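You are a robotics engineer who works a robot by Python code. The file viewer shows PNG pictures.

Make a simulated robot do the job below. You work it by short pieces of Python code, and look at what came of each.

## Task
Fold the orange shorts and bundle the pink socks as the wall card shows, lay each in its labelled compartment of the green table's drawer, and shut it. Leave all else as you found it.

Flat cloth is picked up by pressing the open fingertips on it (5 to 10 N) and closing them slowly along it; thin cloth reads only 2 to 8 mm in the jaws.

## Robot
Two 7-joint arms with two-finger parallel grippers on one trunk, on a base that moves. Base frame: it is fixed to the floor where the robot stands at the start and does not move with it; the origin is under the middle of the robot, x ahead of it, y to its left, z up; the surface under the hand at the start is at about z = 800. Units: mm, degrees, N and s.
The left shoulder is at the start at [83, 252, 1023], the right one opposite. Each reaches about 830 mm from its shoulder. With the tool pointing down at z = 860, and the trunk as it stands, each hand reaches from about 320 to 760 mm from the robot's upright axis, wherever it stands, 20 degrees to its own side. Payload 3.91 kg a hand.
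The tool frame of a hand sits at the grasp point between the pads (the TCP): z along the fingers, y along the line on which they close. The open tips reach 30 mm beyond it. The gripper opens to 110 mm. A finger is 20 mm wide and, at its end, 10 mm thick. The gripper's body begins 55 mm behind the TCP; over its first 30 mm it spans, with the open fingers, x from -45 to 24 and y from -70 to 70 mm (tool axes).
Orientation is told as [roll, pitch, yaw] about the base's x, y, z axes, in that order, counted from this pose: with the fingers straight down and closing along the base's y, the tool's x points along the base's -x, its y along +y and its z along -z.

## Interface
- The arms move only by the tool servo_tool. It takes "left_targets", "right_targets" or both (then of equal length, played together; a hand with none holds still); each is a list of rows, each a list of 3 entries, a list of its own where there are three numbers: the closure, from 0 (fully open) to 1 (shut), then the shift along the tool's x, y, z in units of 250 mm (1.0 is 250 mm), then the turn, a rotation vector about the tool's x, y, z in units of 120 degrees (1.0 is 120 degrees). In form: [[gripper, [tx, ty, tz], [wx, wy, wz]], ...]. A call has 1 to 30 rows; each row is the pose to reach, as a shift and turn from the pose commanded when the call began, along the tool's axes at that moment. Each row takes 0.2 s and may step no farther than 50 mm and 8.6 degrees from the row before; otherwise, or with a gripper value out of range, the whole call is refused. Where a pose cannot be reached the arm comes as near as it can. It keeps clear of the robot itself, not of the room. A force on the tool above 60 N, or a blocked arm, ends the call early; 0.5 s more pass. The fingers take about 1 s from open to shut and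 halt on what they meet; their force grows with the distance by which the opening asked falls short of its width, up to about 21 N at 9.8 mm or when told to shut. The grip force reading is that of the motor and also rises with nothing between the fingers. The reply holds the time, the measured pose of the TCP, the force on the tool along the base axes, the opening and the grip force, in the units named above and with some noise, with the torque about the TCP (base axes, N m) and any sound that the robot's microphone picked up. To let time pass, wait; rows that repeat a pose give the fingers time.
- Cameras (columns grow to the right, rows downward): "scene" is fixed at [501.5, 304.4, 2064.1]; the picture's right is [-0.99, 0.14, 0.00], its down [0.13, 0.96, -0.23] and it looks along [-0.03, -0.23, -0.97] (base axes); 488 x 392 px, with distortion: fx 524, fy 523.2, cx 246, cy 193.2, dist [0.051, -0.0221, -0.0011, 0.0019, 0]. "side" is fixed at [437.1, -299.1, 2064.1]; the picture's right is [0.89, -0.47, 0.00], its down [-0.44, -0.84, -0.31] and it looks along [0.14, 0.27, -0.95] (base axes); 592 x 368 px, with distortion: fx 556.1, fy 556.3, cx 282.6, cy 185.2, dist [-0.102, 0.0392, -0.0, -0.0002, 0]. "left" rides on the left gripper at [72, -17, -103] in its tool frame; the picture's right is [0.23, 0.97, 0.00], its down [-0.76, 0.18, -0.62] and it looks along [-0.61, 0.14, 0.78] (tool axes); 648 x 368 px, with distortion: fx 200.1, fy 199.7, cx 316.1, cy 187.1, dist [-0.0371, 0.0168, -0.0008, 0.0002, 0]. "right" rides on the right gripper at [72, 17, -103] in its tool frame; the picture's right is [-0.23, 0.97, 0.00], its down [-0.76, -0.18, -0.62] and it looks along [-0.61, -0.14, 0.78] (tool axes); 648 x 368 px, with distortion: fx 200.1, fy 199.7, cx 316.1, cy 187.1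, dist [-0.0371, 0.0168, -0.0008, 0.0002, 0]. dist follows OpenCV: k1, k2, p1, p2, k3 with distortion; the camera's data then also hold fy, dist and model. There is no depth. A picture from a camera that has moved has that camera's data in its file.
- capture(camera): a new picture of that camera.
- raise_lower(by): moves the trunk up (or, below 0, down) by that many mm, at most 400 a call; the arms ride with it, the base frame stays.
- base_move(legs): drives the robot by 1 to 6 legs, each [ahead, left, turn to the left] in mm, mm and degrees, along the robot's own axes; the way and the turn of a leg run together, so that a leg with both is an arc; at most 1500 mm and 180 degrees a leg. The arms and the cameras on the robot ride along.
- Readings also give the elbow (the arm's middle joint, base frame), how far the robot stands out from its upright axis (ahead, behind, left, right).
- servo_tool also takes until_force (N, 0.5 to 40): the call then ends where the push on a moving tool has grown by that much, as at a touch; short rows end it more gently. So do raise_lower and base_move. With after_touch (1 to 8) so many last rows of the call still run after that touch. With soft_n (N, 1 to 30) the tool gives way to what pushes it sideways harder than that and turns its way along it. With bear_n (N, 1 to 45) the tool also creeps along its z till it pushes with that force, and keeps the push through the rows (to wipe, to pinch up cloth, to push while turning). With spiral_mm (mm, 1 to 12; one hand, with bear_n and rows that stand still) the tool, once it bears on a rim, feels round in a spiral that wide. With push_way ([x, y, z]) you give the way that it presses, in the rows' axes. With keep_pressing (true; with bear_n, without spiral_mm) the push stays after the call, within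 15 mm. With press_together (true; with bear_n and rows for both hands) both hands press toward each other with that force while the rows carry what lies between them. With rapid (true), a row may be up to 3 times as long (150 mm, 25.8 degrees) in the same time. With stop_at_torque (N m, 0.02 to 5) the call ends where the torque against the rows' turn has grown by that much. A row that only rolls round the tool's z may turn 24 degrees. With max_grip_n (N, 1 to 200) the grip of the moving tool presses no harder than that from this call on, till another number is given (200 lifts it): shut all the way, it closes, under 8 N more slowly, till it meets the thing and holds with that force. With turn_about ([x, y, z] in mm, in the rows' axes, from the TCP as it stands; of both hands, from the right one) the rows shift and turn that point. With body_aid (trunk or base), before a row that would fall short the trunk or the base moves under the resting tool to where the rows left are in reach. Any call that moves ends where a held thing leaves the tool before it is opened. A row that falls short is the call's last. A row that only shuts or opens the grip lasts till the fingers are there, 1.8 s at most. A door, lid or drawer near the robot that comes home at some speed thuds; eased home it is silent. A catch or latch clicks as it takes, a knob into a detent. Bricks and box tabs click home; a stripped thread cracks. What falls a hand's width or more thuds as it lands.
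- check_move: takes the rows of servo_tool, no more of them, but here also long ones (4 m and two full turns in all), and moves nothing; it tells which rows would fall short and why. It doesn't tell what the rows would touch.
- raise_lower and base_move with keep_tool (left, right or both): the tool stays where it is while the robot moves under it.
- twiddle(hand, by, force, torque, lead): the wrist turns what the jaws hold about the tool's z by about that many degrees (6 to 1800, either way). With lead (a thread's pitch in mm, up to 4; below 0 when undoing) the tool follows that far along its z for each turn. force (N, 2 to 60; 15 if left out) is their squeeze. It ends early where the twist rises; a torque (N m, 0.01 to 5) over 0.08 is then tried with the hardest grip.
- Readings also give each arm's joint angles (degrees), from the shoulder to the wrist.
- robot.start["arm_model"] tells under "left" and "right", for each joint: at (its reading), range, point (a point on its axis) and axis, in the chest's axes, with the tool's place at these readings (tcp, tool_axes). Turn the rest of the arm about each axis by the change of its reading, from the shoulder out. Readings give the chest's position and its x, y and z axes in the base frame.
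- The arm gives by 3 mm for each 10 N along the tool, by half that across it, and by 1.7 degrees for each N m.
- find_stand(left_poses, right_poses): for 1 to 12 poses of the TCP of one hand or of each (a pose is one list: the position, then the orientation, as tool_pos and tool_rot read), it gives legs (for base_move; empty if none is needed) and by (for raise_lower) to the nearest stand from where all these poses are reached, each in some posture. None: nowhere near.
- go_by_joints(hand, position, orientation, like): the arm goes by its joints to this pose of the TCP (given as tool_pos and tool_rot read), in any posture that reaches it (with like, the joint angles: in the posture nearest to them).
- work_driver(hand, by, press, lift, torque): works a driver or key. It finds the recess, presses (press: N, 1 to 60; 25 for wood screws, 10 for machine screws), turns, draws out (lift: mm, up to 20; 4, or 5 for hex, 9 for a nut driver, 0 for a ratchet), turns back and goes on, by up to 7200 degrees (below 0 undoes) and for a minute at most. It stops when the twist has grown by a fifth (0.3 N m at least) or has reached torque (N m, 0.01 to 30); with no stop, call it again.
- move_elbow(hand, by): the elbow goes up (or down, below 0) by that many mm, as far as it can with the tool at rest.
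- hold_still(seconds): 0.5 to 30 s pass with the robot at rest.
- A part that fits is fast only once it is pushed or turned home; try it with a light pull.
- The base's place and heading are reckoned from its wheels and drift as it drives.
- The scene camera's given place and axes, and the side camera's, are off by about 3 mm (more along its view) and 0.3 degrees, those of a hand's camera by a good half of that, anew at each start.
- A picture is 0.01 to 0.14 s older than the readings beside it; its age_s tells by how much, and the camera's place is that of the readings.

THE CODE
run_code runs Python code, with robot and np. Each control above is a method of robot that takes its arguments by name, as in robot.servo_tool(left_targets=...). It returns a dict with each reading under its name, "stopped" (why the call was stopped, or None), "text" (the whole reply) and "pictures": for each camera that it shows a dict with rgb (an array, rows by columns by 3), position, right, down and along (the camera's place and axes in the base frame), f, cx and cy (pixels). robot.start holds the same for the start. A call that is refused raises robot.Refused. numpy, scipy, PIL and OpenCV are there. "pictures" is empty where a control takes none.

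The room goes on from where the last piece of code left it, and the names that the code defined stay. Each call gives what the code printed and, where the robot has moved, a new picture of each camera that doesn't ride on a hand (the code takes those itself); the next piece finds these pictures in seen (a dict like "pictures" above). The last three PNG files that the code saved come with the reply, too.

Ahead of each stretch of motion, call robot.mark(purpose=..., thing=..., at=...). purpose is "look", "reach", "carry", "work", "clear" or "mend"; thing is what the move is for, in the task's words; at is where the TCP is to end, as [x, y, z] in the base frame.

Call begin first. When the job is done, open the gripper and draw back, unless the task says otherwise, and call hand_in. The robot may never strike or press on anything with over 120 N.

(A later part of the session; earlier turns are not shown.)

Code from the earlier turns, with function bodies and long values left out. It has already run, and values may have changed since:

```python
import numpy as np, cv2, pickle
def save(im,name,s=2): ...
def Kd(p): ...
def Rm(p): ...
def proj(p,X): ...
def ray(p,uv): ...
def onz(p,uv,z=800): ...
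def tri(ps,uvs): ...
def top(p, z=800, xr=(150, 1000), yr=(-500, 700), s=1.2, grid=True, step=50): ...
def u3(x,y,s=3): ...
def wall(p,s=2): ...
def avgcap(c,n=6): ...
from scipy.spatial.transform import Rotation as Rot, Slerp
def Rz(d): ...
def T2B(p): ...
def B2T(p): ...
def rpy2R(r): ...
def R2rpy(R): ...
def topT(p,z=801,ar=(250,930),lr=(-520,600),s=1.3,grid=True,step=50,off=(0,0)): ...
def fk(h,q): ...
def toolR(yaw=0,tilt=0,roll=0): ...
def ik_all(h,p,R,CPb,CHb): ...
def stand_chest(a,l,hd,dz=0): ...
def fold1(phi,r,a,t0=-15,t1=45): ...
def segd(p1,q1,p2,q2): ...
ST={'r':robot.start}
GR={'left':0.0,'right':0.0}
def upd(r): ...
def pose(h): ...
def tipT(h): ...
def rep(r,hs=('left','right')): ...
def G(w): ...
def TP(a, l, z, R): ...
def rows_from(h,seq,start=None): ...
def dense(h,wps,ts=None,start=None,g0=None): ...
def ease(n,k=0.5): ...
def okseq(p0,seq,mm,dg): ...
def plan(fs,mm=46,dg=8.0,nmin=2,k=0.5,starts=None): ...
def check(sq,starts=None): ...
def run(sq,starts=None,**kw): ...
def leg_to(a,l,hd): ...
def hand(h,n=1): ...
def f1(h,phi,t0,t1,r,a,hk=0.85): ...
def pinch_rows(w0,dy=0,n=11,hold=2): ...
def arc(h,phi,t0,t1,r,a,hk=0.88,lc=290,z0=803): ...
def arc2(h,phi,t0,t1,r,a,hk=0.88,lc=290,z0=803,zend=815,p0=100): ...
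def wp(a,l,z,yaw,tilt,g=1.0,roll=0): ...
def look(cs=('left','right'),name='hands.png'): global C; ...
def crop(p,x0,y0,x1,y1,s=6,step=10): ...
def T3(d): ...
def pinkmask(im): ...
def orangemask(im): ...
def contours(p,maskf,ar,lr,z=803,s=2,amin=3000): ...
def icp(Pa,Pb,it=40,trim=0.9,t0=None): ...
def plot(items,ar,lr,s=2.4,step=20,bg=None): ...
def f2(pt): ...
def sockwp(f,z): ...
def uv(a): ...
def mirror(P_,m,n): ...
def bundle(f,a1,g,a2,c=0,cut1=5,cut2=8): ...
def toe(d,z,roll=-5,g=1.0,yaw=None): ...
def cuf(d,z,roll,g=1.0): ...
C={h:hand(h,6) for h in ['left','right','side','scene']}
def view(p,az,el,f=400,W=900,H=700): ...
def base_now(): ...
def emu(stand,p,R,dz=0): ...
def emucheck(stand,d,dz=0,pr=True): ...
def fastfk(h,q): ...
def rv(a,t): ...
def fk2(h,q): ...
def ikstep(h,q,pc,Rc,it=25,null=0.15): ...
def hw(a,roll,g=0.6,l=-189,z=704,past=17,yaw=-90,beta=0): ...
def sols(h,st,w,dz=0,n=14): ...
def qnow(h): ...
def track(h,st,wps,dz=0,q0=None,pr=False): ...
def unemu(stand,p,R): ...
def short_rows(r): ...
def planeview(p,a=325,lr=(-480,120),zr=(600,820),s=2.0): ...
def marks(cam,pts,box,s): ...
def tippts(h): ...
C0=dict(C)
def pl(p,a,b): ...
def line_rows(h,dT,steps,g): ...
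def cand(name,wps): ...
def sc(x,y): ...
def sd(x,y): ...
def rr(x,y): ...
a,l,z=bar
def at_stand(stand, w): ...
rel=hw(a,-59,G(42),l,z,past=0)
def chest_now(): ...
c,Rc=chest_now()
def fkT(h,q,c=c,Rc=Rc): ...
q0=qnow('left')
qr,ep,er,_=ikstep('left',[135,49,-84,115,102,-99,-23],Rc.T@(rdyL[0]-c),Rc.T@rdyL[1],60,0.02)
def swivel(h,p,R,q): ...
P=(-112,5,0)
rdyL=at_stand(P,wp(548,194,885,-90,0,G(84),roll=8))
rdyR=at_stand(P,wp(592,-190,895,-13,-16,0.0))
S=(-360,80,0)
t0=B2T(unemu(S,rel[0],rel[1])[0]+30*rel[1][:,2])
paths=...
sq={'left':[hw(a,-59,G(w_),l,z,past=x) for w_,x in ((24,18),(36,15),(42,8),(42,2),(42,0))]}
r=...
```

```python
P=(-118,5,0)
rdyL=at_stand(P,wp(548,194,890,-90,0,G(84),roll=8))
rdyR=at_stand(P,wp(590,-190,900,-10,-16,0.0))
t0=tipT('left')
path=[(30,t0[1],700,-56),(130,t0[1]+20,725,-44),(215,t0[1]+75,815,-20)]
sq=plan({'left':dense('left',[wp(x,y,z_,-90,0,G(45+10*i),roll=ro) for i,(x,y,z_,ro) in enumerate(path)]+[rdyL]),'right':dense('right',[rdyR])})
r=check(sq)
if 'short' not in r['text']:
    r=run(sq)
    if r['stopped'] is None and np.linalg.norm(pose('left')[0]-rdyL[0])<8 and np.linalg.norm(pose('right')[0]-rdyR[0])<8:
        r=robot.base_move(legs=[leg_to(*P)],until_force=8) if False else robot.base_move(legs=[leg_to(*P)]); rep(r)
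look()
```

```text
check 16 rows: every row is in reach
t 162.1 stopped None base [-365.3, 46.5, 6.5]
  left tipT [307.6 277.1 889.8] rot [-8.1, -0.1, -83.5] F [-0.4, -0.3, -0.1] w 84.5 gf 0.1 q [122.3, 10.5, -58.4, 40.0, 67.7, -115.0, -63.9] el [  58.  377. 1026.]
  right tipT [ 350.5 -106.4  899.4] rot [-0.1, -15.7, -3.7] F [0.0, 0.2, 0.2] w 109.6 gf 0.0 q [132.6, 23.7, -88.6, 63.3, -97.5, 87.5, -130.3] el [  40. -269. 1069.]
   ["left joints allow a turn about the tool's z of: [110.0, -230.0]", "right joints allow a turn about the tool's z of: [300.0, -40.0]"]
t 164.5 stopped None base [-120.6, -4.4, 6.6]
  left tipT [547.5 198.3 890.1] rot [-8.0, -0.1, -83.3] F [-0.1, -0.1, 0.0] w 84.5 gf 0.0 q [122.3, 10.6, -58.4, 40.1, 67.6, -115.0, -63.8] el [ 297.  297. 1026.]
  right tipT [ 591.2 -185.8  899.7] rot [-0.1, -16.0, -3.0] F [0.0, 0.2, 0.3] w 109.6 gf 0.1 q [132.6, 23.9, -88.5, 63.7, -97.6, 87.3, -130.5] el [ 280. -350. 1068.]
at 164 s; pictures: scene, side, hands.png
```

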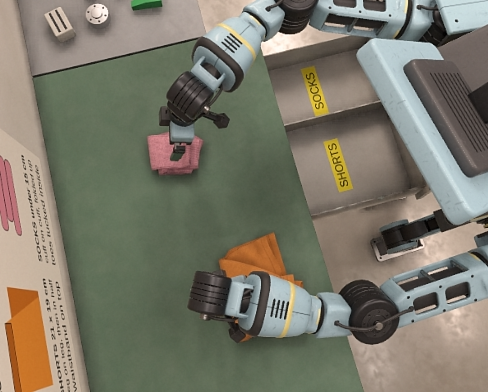

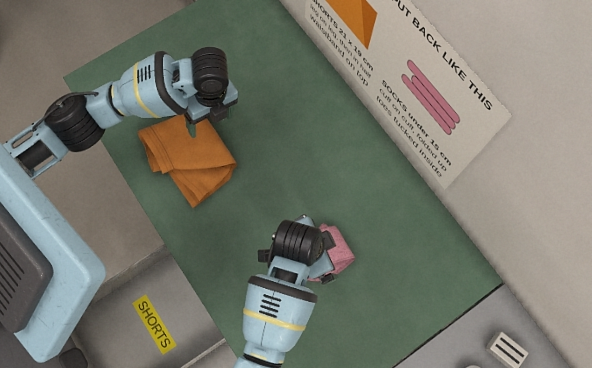

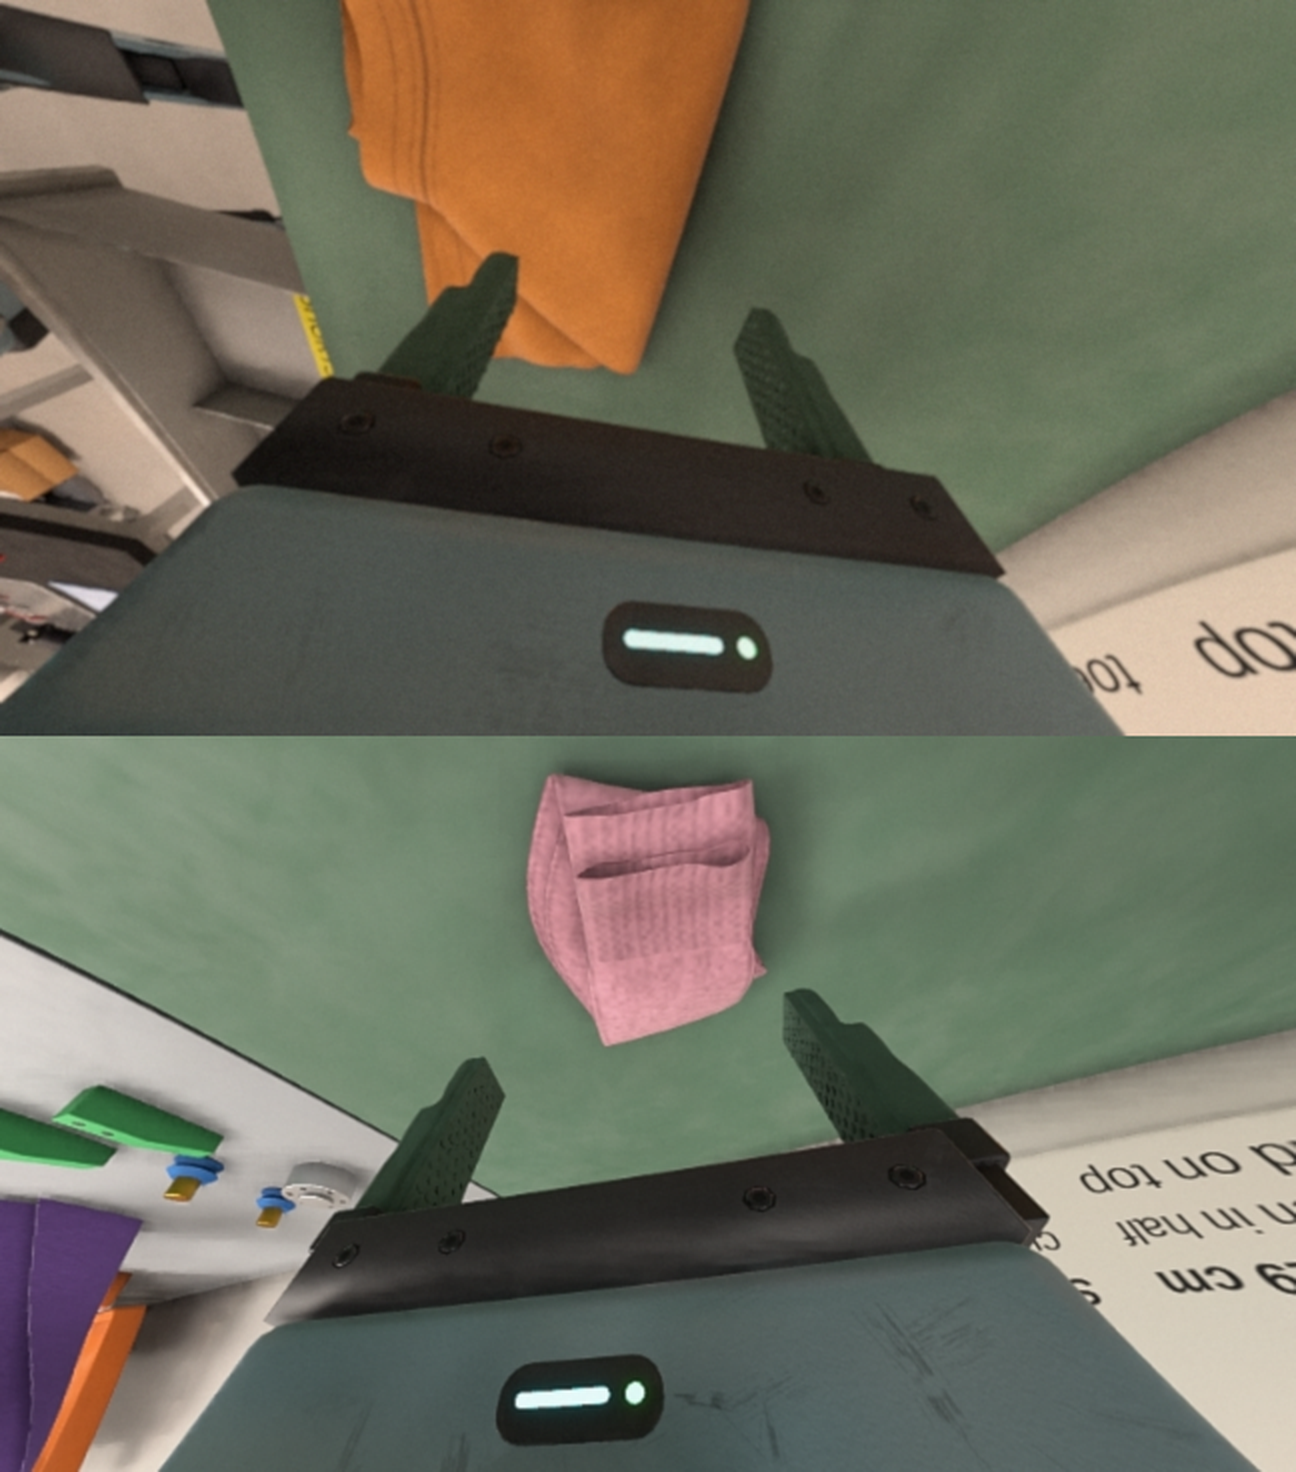

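```python
im1=np.hstack([topT(C['left'],815,(300,640),(0,340),2.4,step=20),topT(C['side'],815,(300,640),(0,340),2.4,step=20)])
im2=np.hstack([topT(C['right'],815,(500,700),(-290,-90),3.1,step=20),topT(C['right'],840,(500,700),(-290,-90),3.1,step=20),topT(C0['side'],815,(500,700),(-290,-90),3.1,step=20)])
save(im1,'t.png',1); save(im2,'t2.png',1)
print(B2T(onz(C['left'],[(125,60),(143,150)],800)),B2T(onz(C['left'],[(105,0),(150,140)],800)))
```

```text
[[319.40634255 197.03344296 800.        ]
 [303.30486916  80.05609018 800.        ]] [[320.10595792 244.13319979 800.        ]
 [319.56754634 101.00369642 800.        ]]
at 164 s; pictures: t.png, t2.png
```

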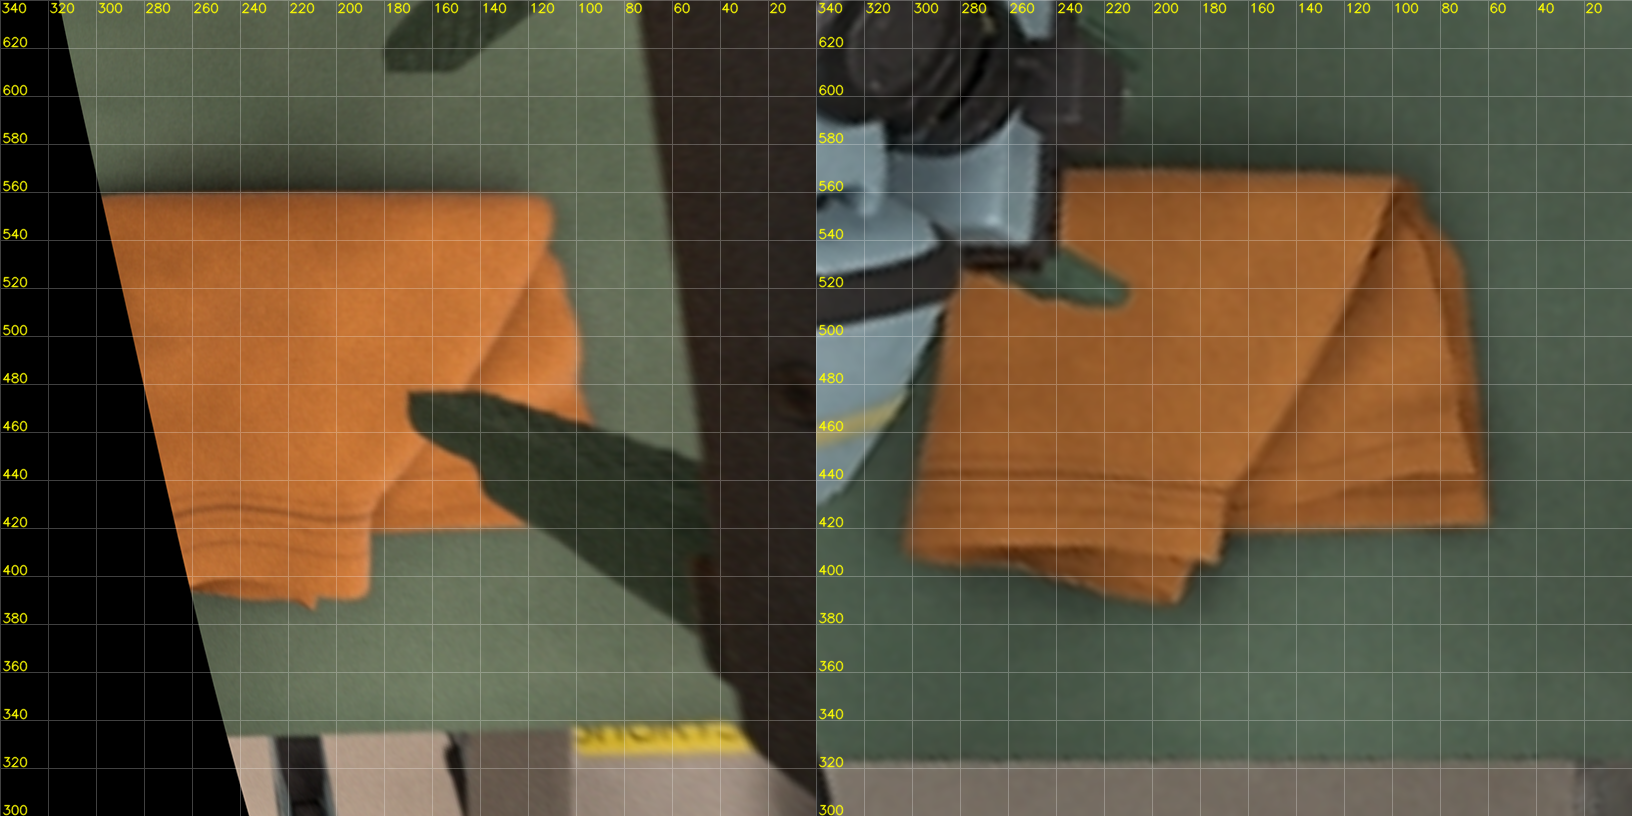

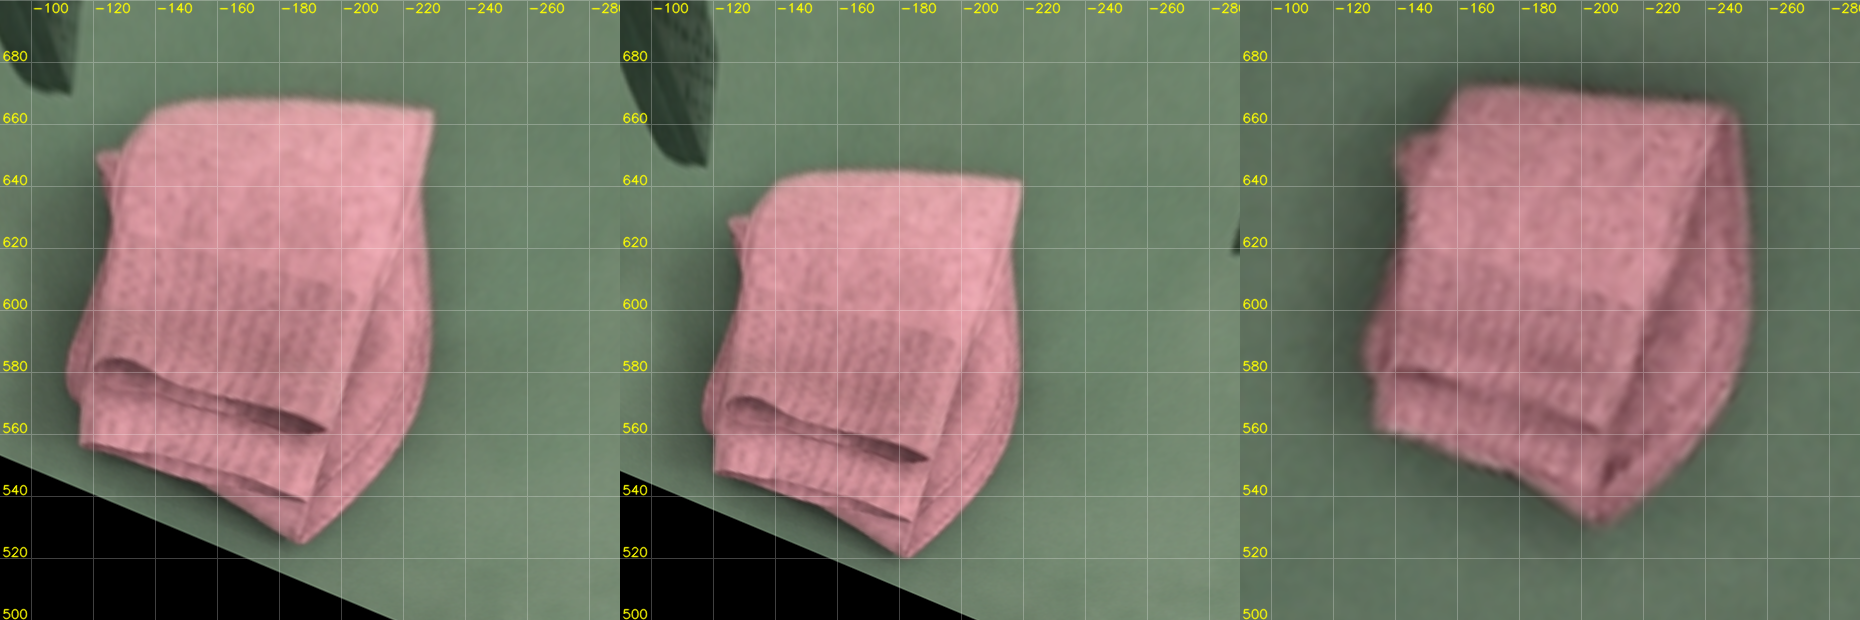

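```python
gL=wp(551,212,813,-90,0,G(60),roll=11)
gR=wp(600,-175,808,-10,-16,0.0)
sq=plan({'left':dense('left',[wp(551,211,850,-90,0,G(62),roll=11),gL]),'right':dense('right',[wp(600,-175,862,-10,-16,0.0),gR])},mm=22)
r=check(sq)
if 'short' not in r['text']:
    robot.mark(purpose='reach',thing='orange shorts and pink socks',at=[float(v) for v in gL[0]])
    r=run(sq)
    r=robot.servo_tool(left_targets=[[G(60),[0,0,0],[0,0,0]]]*4,right_targets=[[0.0,[0,0,0],[0,0,0]]]*4,bear_n=6); rep(r)
look()
```

```text
check 6 rows: every row is in reach
t 166.1 stopped None base [-120.3, -4.4, 6.6]
  left tipT [551.3 211.7 813.2] rot [-11.0, 0.1, -83.6] F [0.1, -0.3, -0.2] w 60.4 gf 0.0 q [116.8, 9.5, -59.5, 34.1, 65.1, -109.6, -69.2] el [297. 291. 994.]
  right tipT [ 600.1 -174.7  807.8] rot [0.0, -15.9, -3.6] F [0.0, 0.2, 0.4] w 109.6 gf 0.0 q [124.6, 22.2, -91.0, 62.4, -101.8, 79.2, -128.3] el [ 288. -341. 1023.]
   ["left joints allow a turn about the tool's z of: [100.0, -240.0]", "right joints allow a turn about the tool's z of: [320.0, -40.0]"]
t 167.2 stopped None base [-120.3, -4.4, 6.6]
  left tipT [549.9 212.1 806.5] rot [-10.4, 0.2, -83.6] F [1.4, -0.2, 5.5] w 60.4 gf 0.8 q [115.6, 10.4, -59.3, 36.3, 64.9, -109.1, -68.2] el [296. 296. 987.]
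  right tipT [ 602.3 -175.6  801.9] rot [0.3, -15.9, -3.6] F [-1.1, 0.1, 4.4] w 109.6 gf 0.1 q [124.0, 21.9, -91.0, 61.4, -102.0, 78.3, -128.9] el [ 288. -339. 1020.]
   ["left joints allow a turn about the tool's z of: [100.0, -240.0]", "right joints allow a turn about the tool's z of: [310.0, -40.0]"]
at 167 s; pictures: scene, side, hands.png
```

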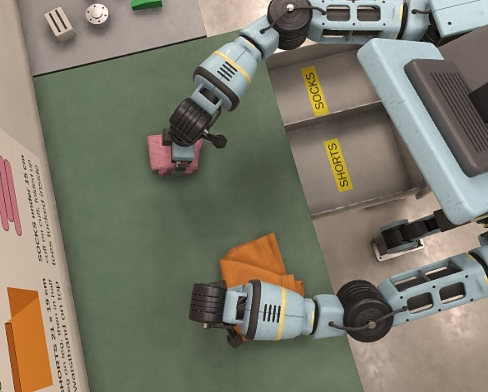

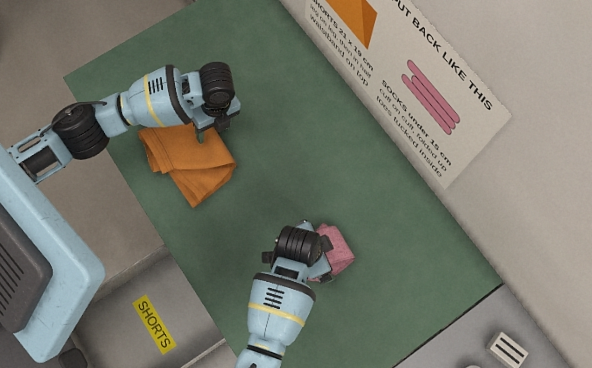

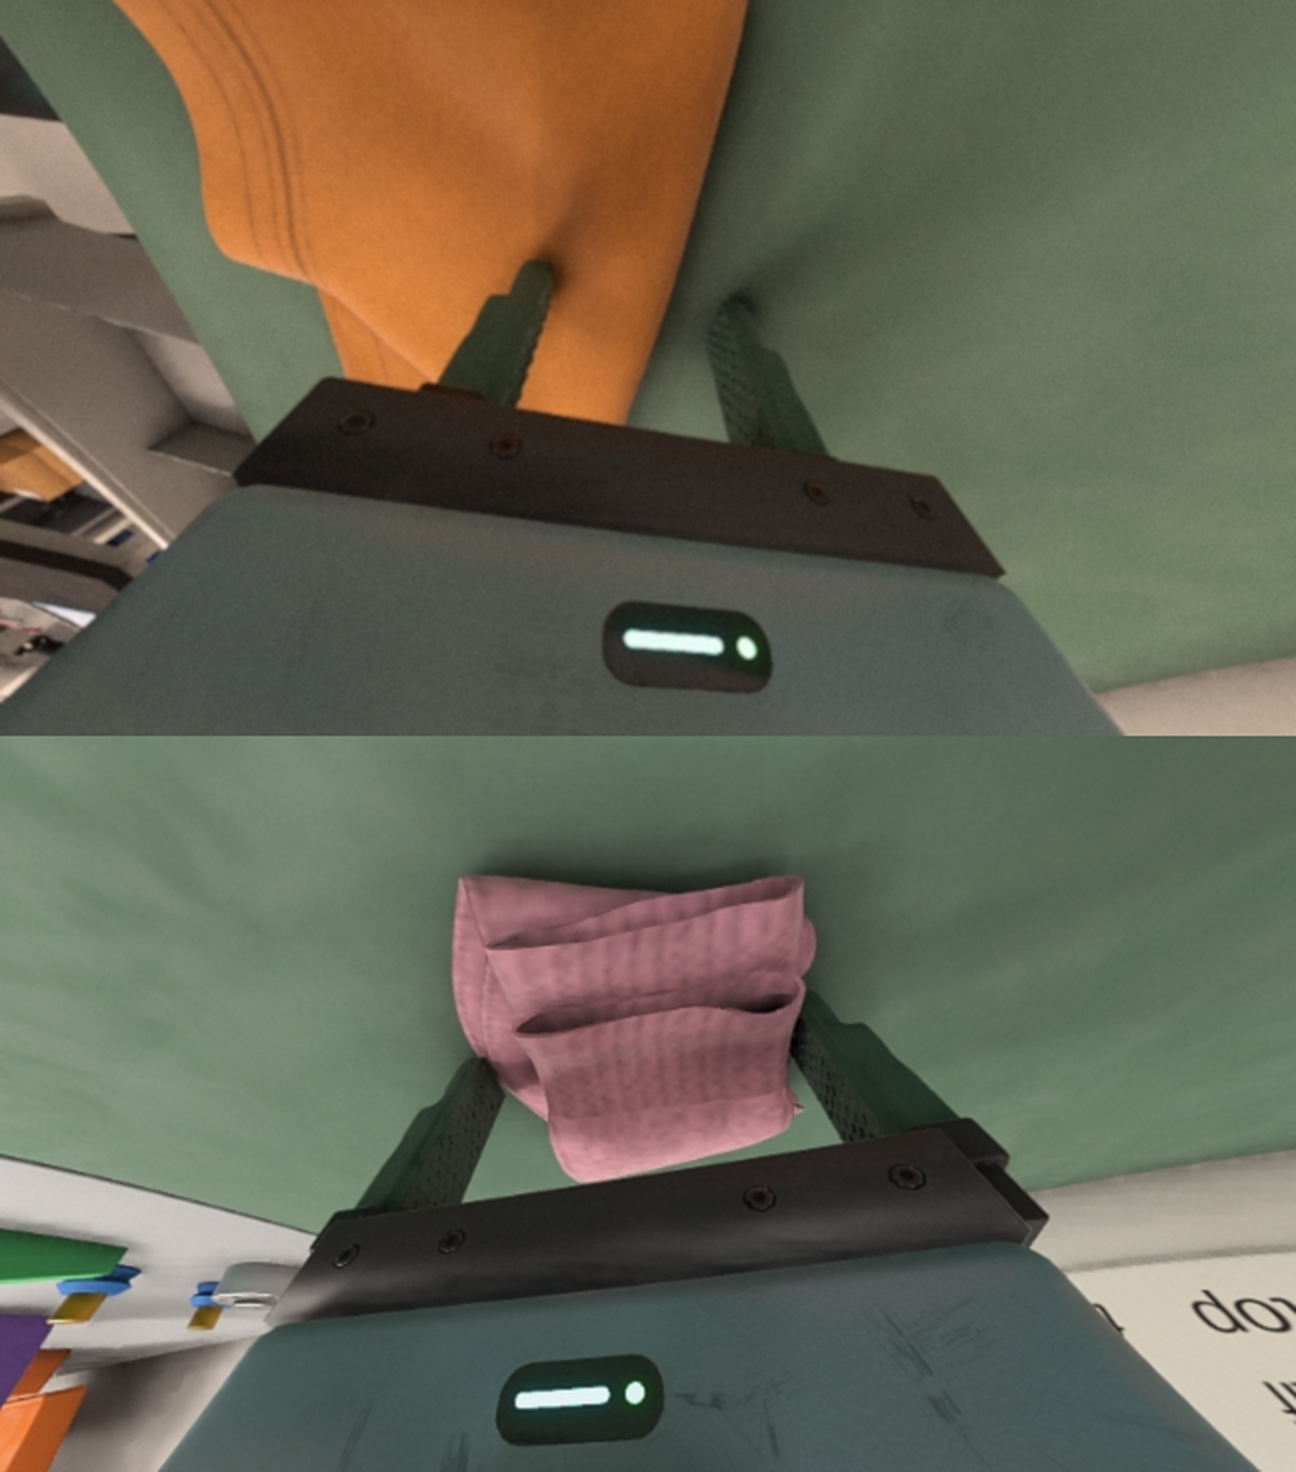

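```python
print(ST['r']['left_moment'],ST['r']['right_moment'])
rl=pinch_rows(60,-25,n=11,hold=2)
rr_=[[G(110-(110-74)*min(1,(i+1)/11)),[0,0,0],[0,0,0]] for i in range(13)]
r=robot.servo_tool(left_targets=rl,right_targets=rr_,bear_n=6); GR['left']=1.0; GR['right']=G(74); rep(r)
look()
save(np.hstack([crop(C['scene'],130,110,320,350,4),crop(C['side'],130,90,370,330,4)]),'c.png',1)
```

```text
[0.17, -0.22, -0.03] [0.17, 0.03, 0.05]
t 169.9 stopped None base [-120.3, -4.4, 6.6]
  left tipT [524.3 212.6 807.1] rot [-11.1, 0.2, -83.6] F [1.8, 0.8, 6.6] w 8.4 gf 14.4 q [111.4, 16.1, -57.3, 51.1, 66.7, -113.3, -60.6] el [287. 329. 965.]
  right tipT [ 602.9 -174.   801.8] rot [0.4, -16.3, -3.5] F [0.5, 1.0, 6.3] w 74.7 gf 1.1 q [123.9, 21.9, -91.0, 61.7, -102.2, 78.0, -128.7] el [ 288. -339. 1020.]
   ["left joints allow a turn about the tool's z of: [110.0, -230.0]", "right joints allow a turn about the tool's z of: [310.0, -40.0]"]
at 170 s; pictures: scene, side, hands.png, c.png
```

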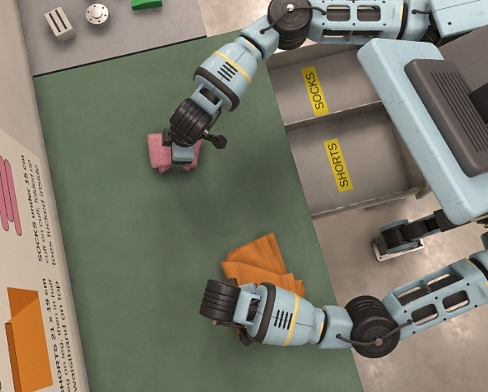

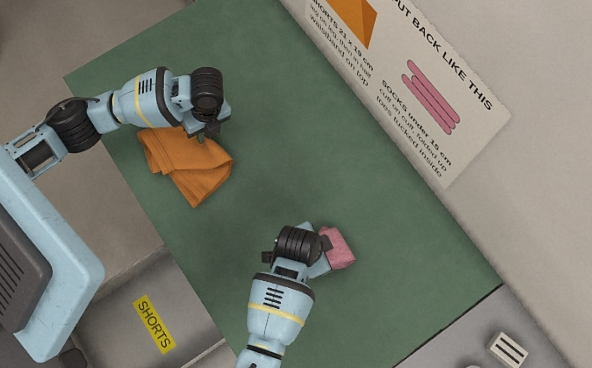

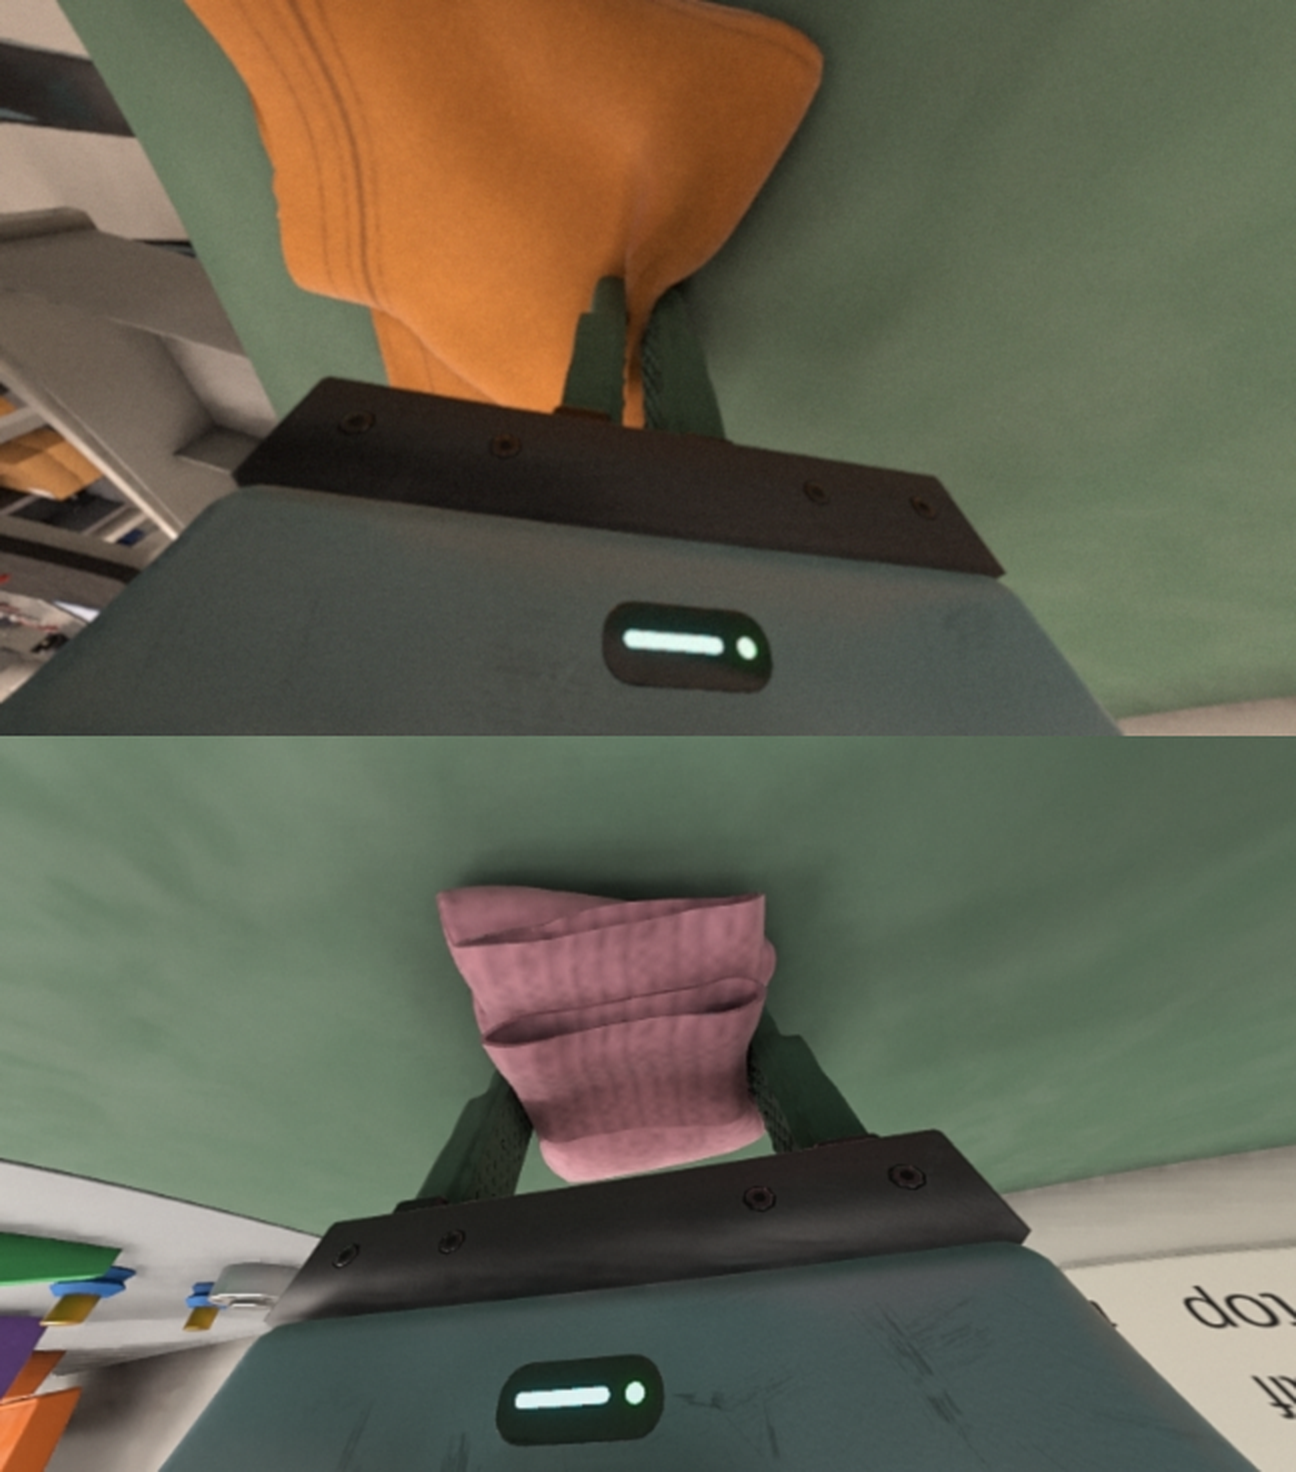

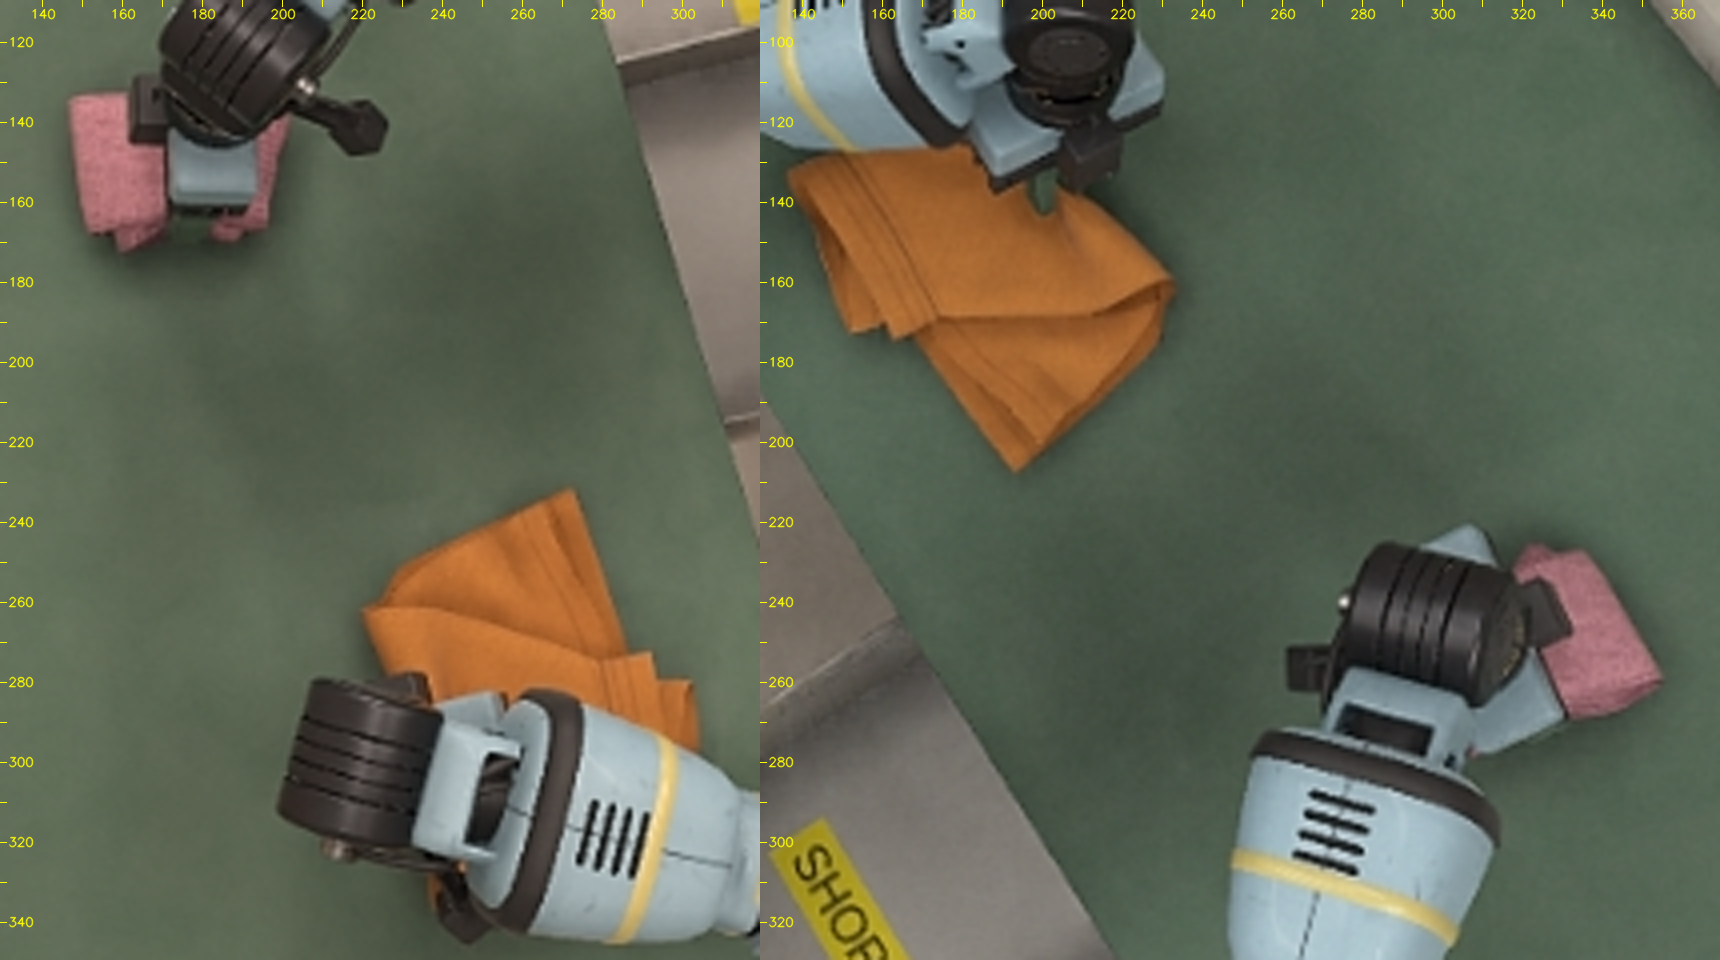

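```python
r=robot.servo_tool(right_targets=[[G(w_),[0,0,0],[0,0,0]] for w_ in (70,66,62,58,56,56)]); GR['right']=G(56); rep(r,['right'])
robot.mark(purpose='carry',thing='orange shorts and pink socks',at=[float(v) for v in wp(230,-74,690,-90,0)[0]])
tl=tipT('left'); tr=tipT('right')
sq=plan({'left':dense('left',[wp(tl[0]-6,tl[1],tl[2]+55,-90,0,1.0,roll=12)]),'right':dense('right',[wp(tr[0],tr[1],tr[2]+32,-10,-16,G(56))])},mm=10)
r=check(sq)
if 'short' not in r['text']: run(sq)
look()
save(np.hstack([crop(C['scene'],130,110,320,350,4),crop(C['side'],130,90,370,330,4)]),'c.png',1)
```

```text
t 172.3 stopped None base [-120.3, -4.4, 6.6]
  right tipT [ 602.9 -174.1  801.8] rot [0.4, -16.1, -3.5] F [-0.9, 1.1, 6.2] w 56.0 gf 0.4 q [123.9, 21.8, -91.0, 61.4, -102.1, 78.2, -129.0] el [ 288. -339. 1019.]
   ["right joints allow a turn about the tool's z of: [310.0, -40.0]"]
check 7 rows: every row is in reach
t 174.4 stopped None base [-120.3, -4.4, 6.6]
  left tipT [517.7 212.6 858.6] rot [-11.8, -0.2, -83.6] F [-0.2, -0.2, -1.0] w 7.8 gf 13.7 q [120.4, 18.8, -68.5, 52.3, 81.0, -113.3, -57.3] el [ 289.  342. 1011.]
  right tipT [ 603.4 -175.6  830.7] rot [-0.6, -16.0, -3.8] F [0.1, 0.3, -0.1] w 55.7 gf 0.2 q [126.6, 21.3, -90.5, 60.9, -101.1, 81.5, -129.1] el [ 289. -336. 1035.]
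   ["left joints allow a turn about the tool's z of: [110.0, -230.0]", "right joints allow a turn about the tool's z of: [310.0, -40.0]"]
at 174 s; pictures: scene, side, hands.png, c.png
```

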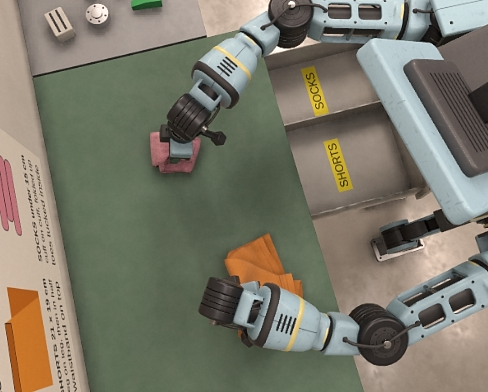

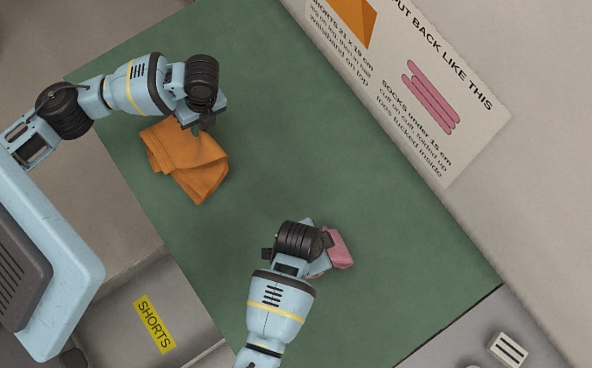

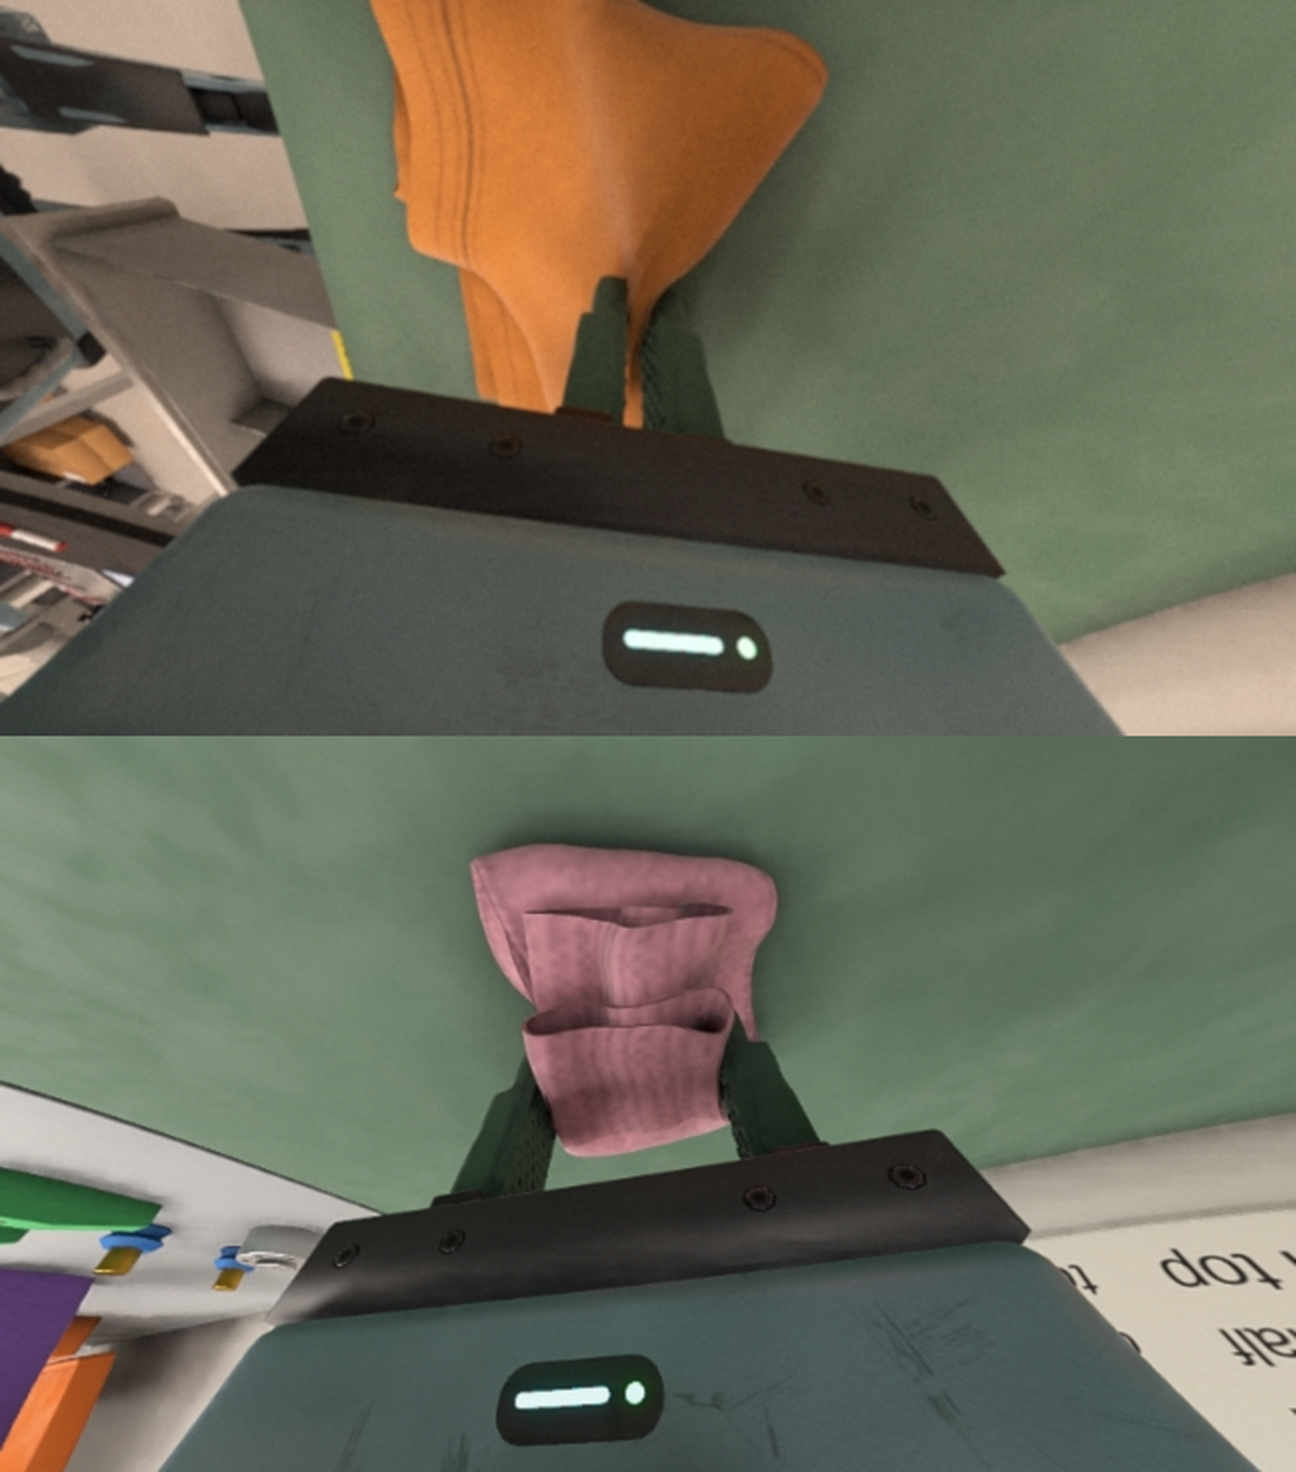

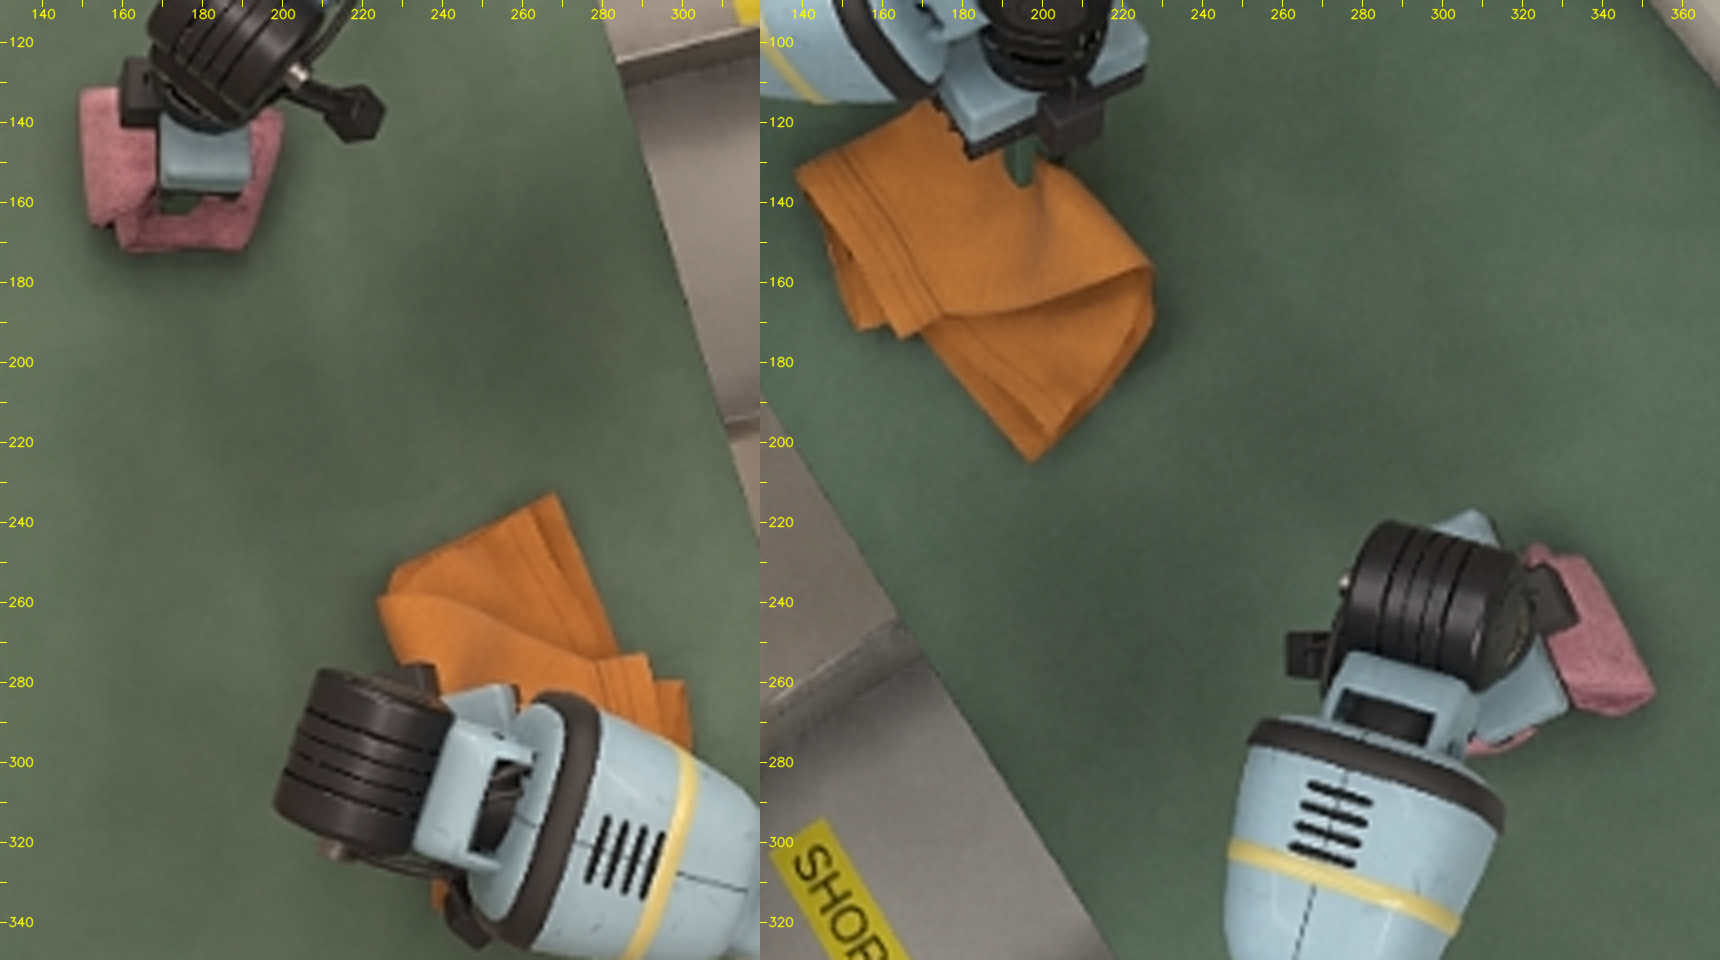

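```python
save(np.hstack([topT(C['right'],812,(500,700),(-290,-90),3.1,step=20),topT(C['scene'],812,(506,706),(-309,-109),3.1,step=20),topT(C['side'],812,(506,706),(-309,-109),3.1,step=20)]),'t2.png',1)
robot.mark(purpose='mend',thing='pink socks',at=[float(v) for v in wp(600,-175,802,-10,-16)[0]])
sq={'right':[wp(602,-175,z_,-10,-16,G(w_)) for z_,w_ in ((828,62),(826,78),(826,95),(825,110),(823,110),(817,110),(811,110),(807,110))]}
r=run(sq)
r=robot.servo_tool(right_targets=[[0.0,[0,0,0],[0,0,0]]]*3,bear_n=6); rep(r,['right'])
look(('right',))
```

```text
t 176.7 stopped None base [-120.3, -4.4, 6.6]
  right tipT [ 601.8 -174.6  806.3] rot [0.1, -16.0, -3.5] F [0.1, 0.1, 0.4] w 110.0 gf 0.0 q [124.4, 22.0, -90.9, 62.0, -102.0, 78.9, -128.6] el [ 288. -340. 1022.]
   ["right joints allow a turn about the tool's z of: [320.0, -40.0]"]
t 177.6 stopped None base [-120.3, -4.4, 6.6]
  right tipT [ 603.6 -174.8  801.3] rot [0.1, -16.0, -3.5] F [-0.5, -0.1, 2.9] w 110.0 gf 0.1 q [123.9, 21.7, -91.0, 61.1, -102.2, 78.4, -129.0] el [ 288. -338. 1019.]
   ["right joints allow a turn about the tool's z of: [310.0, -40.0]"]
at 178 s; pictures: scene, side, t2.png, hands.png
```

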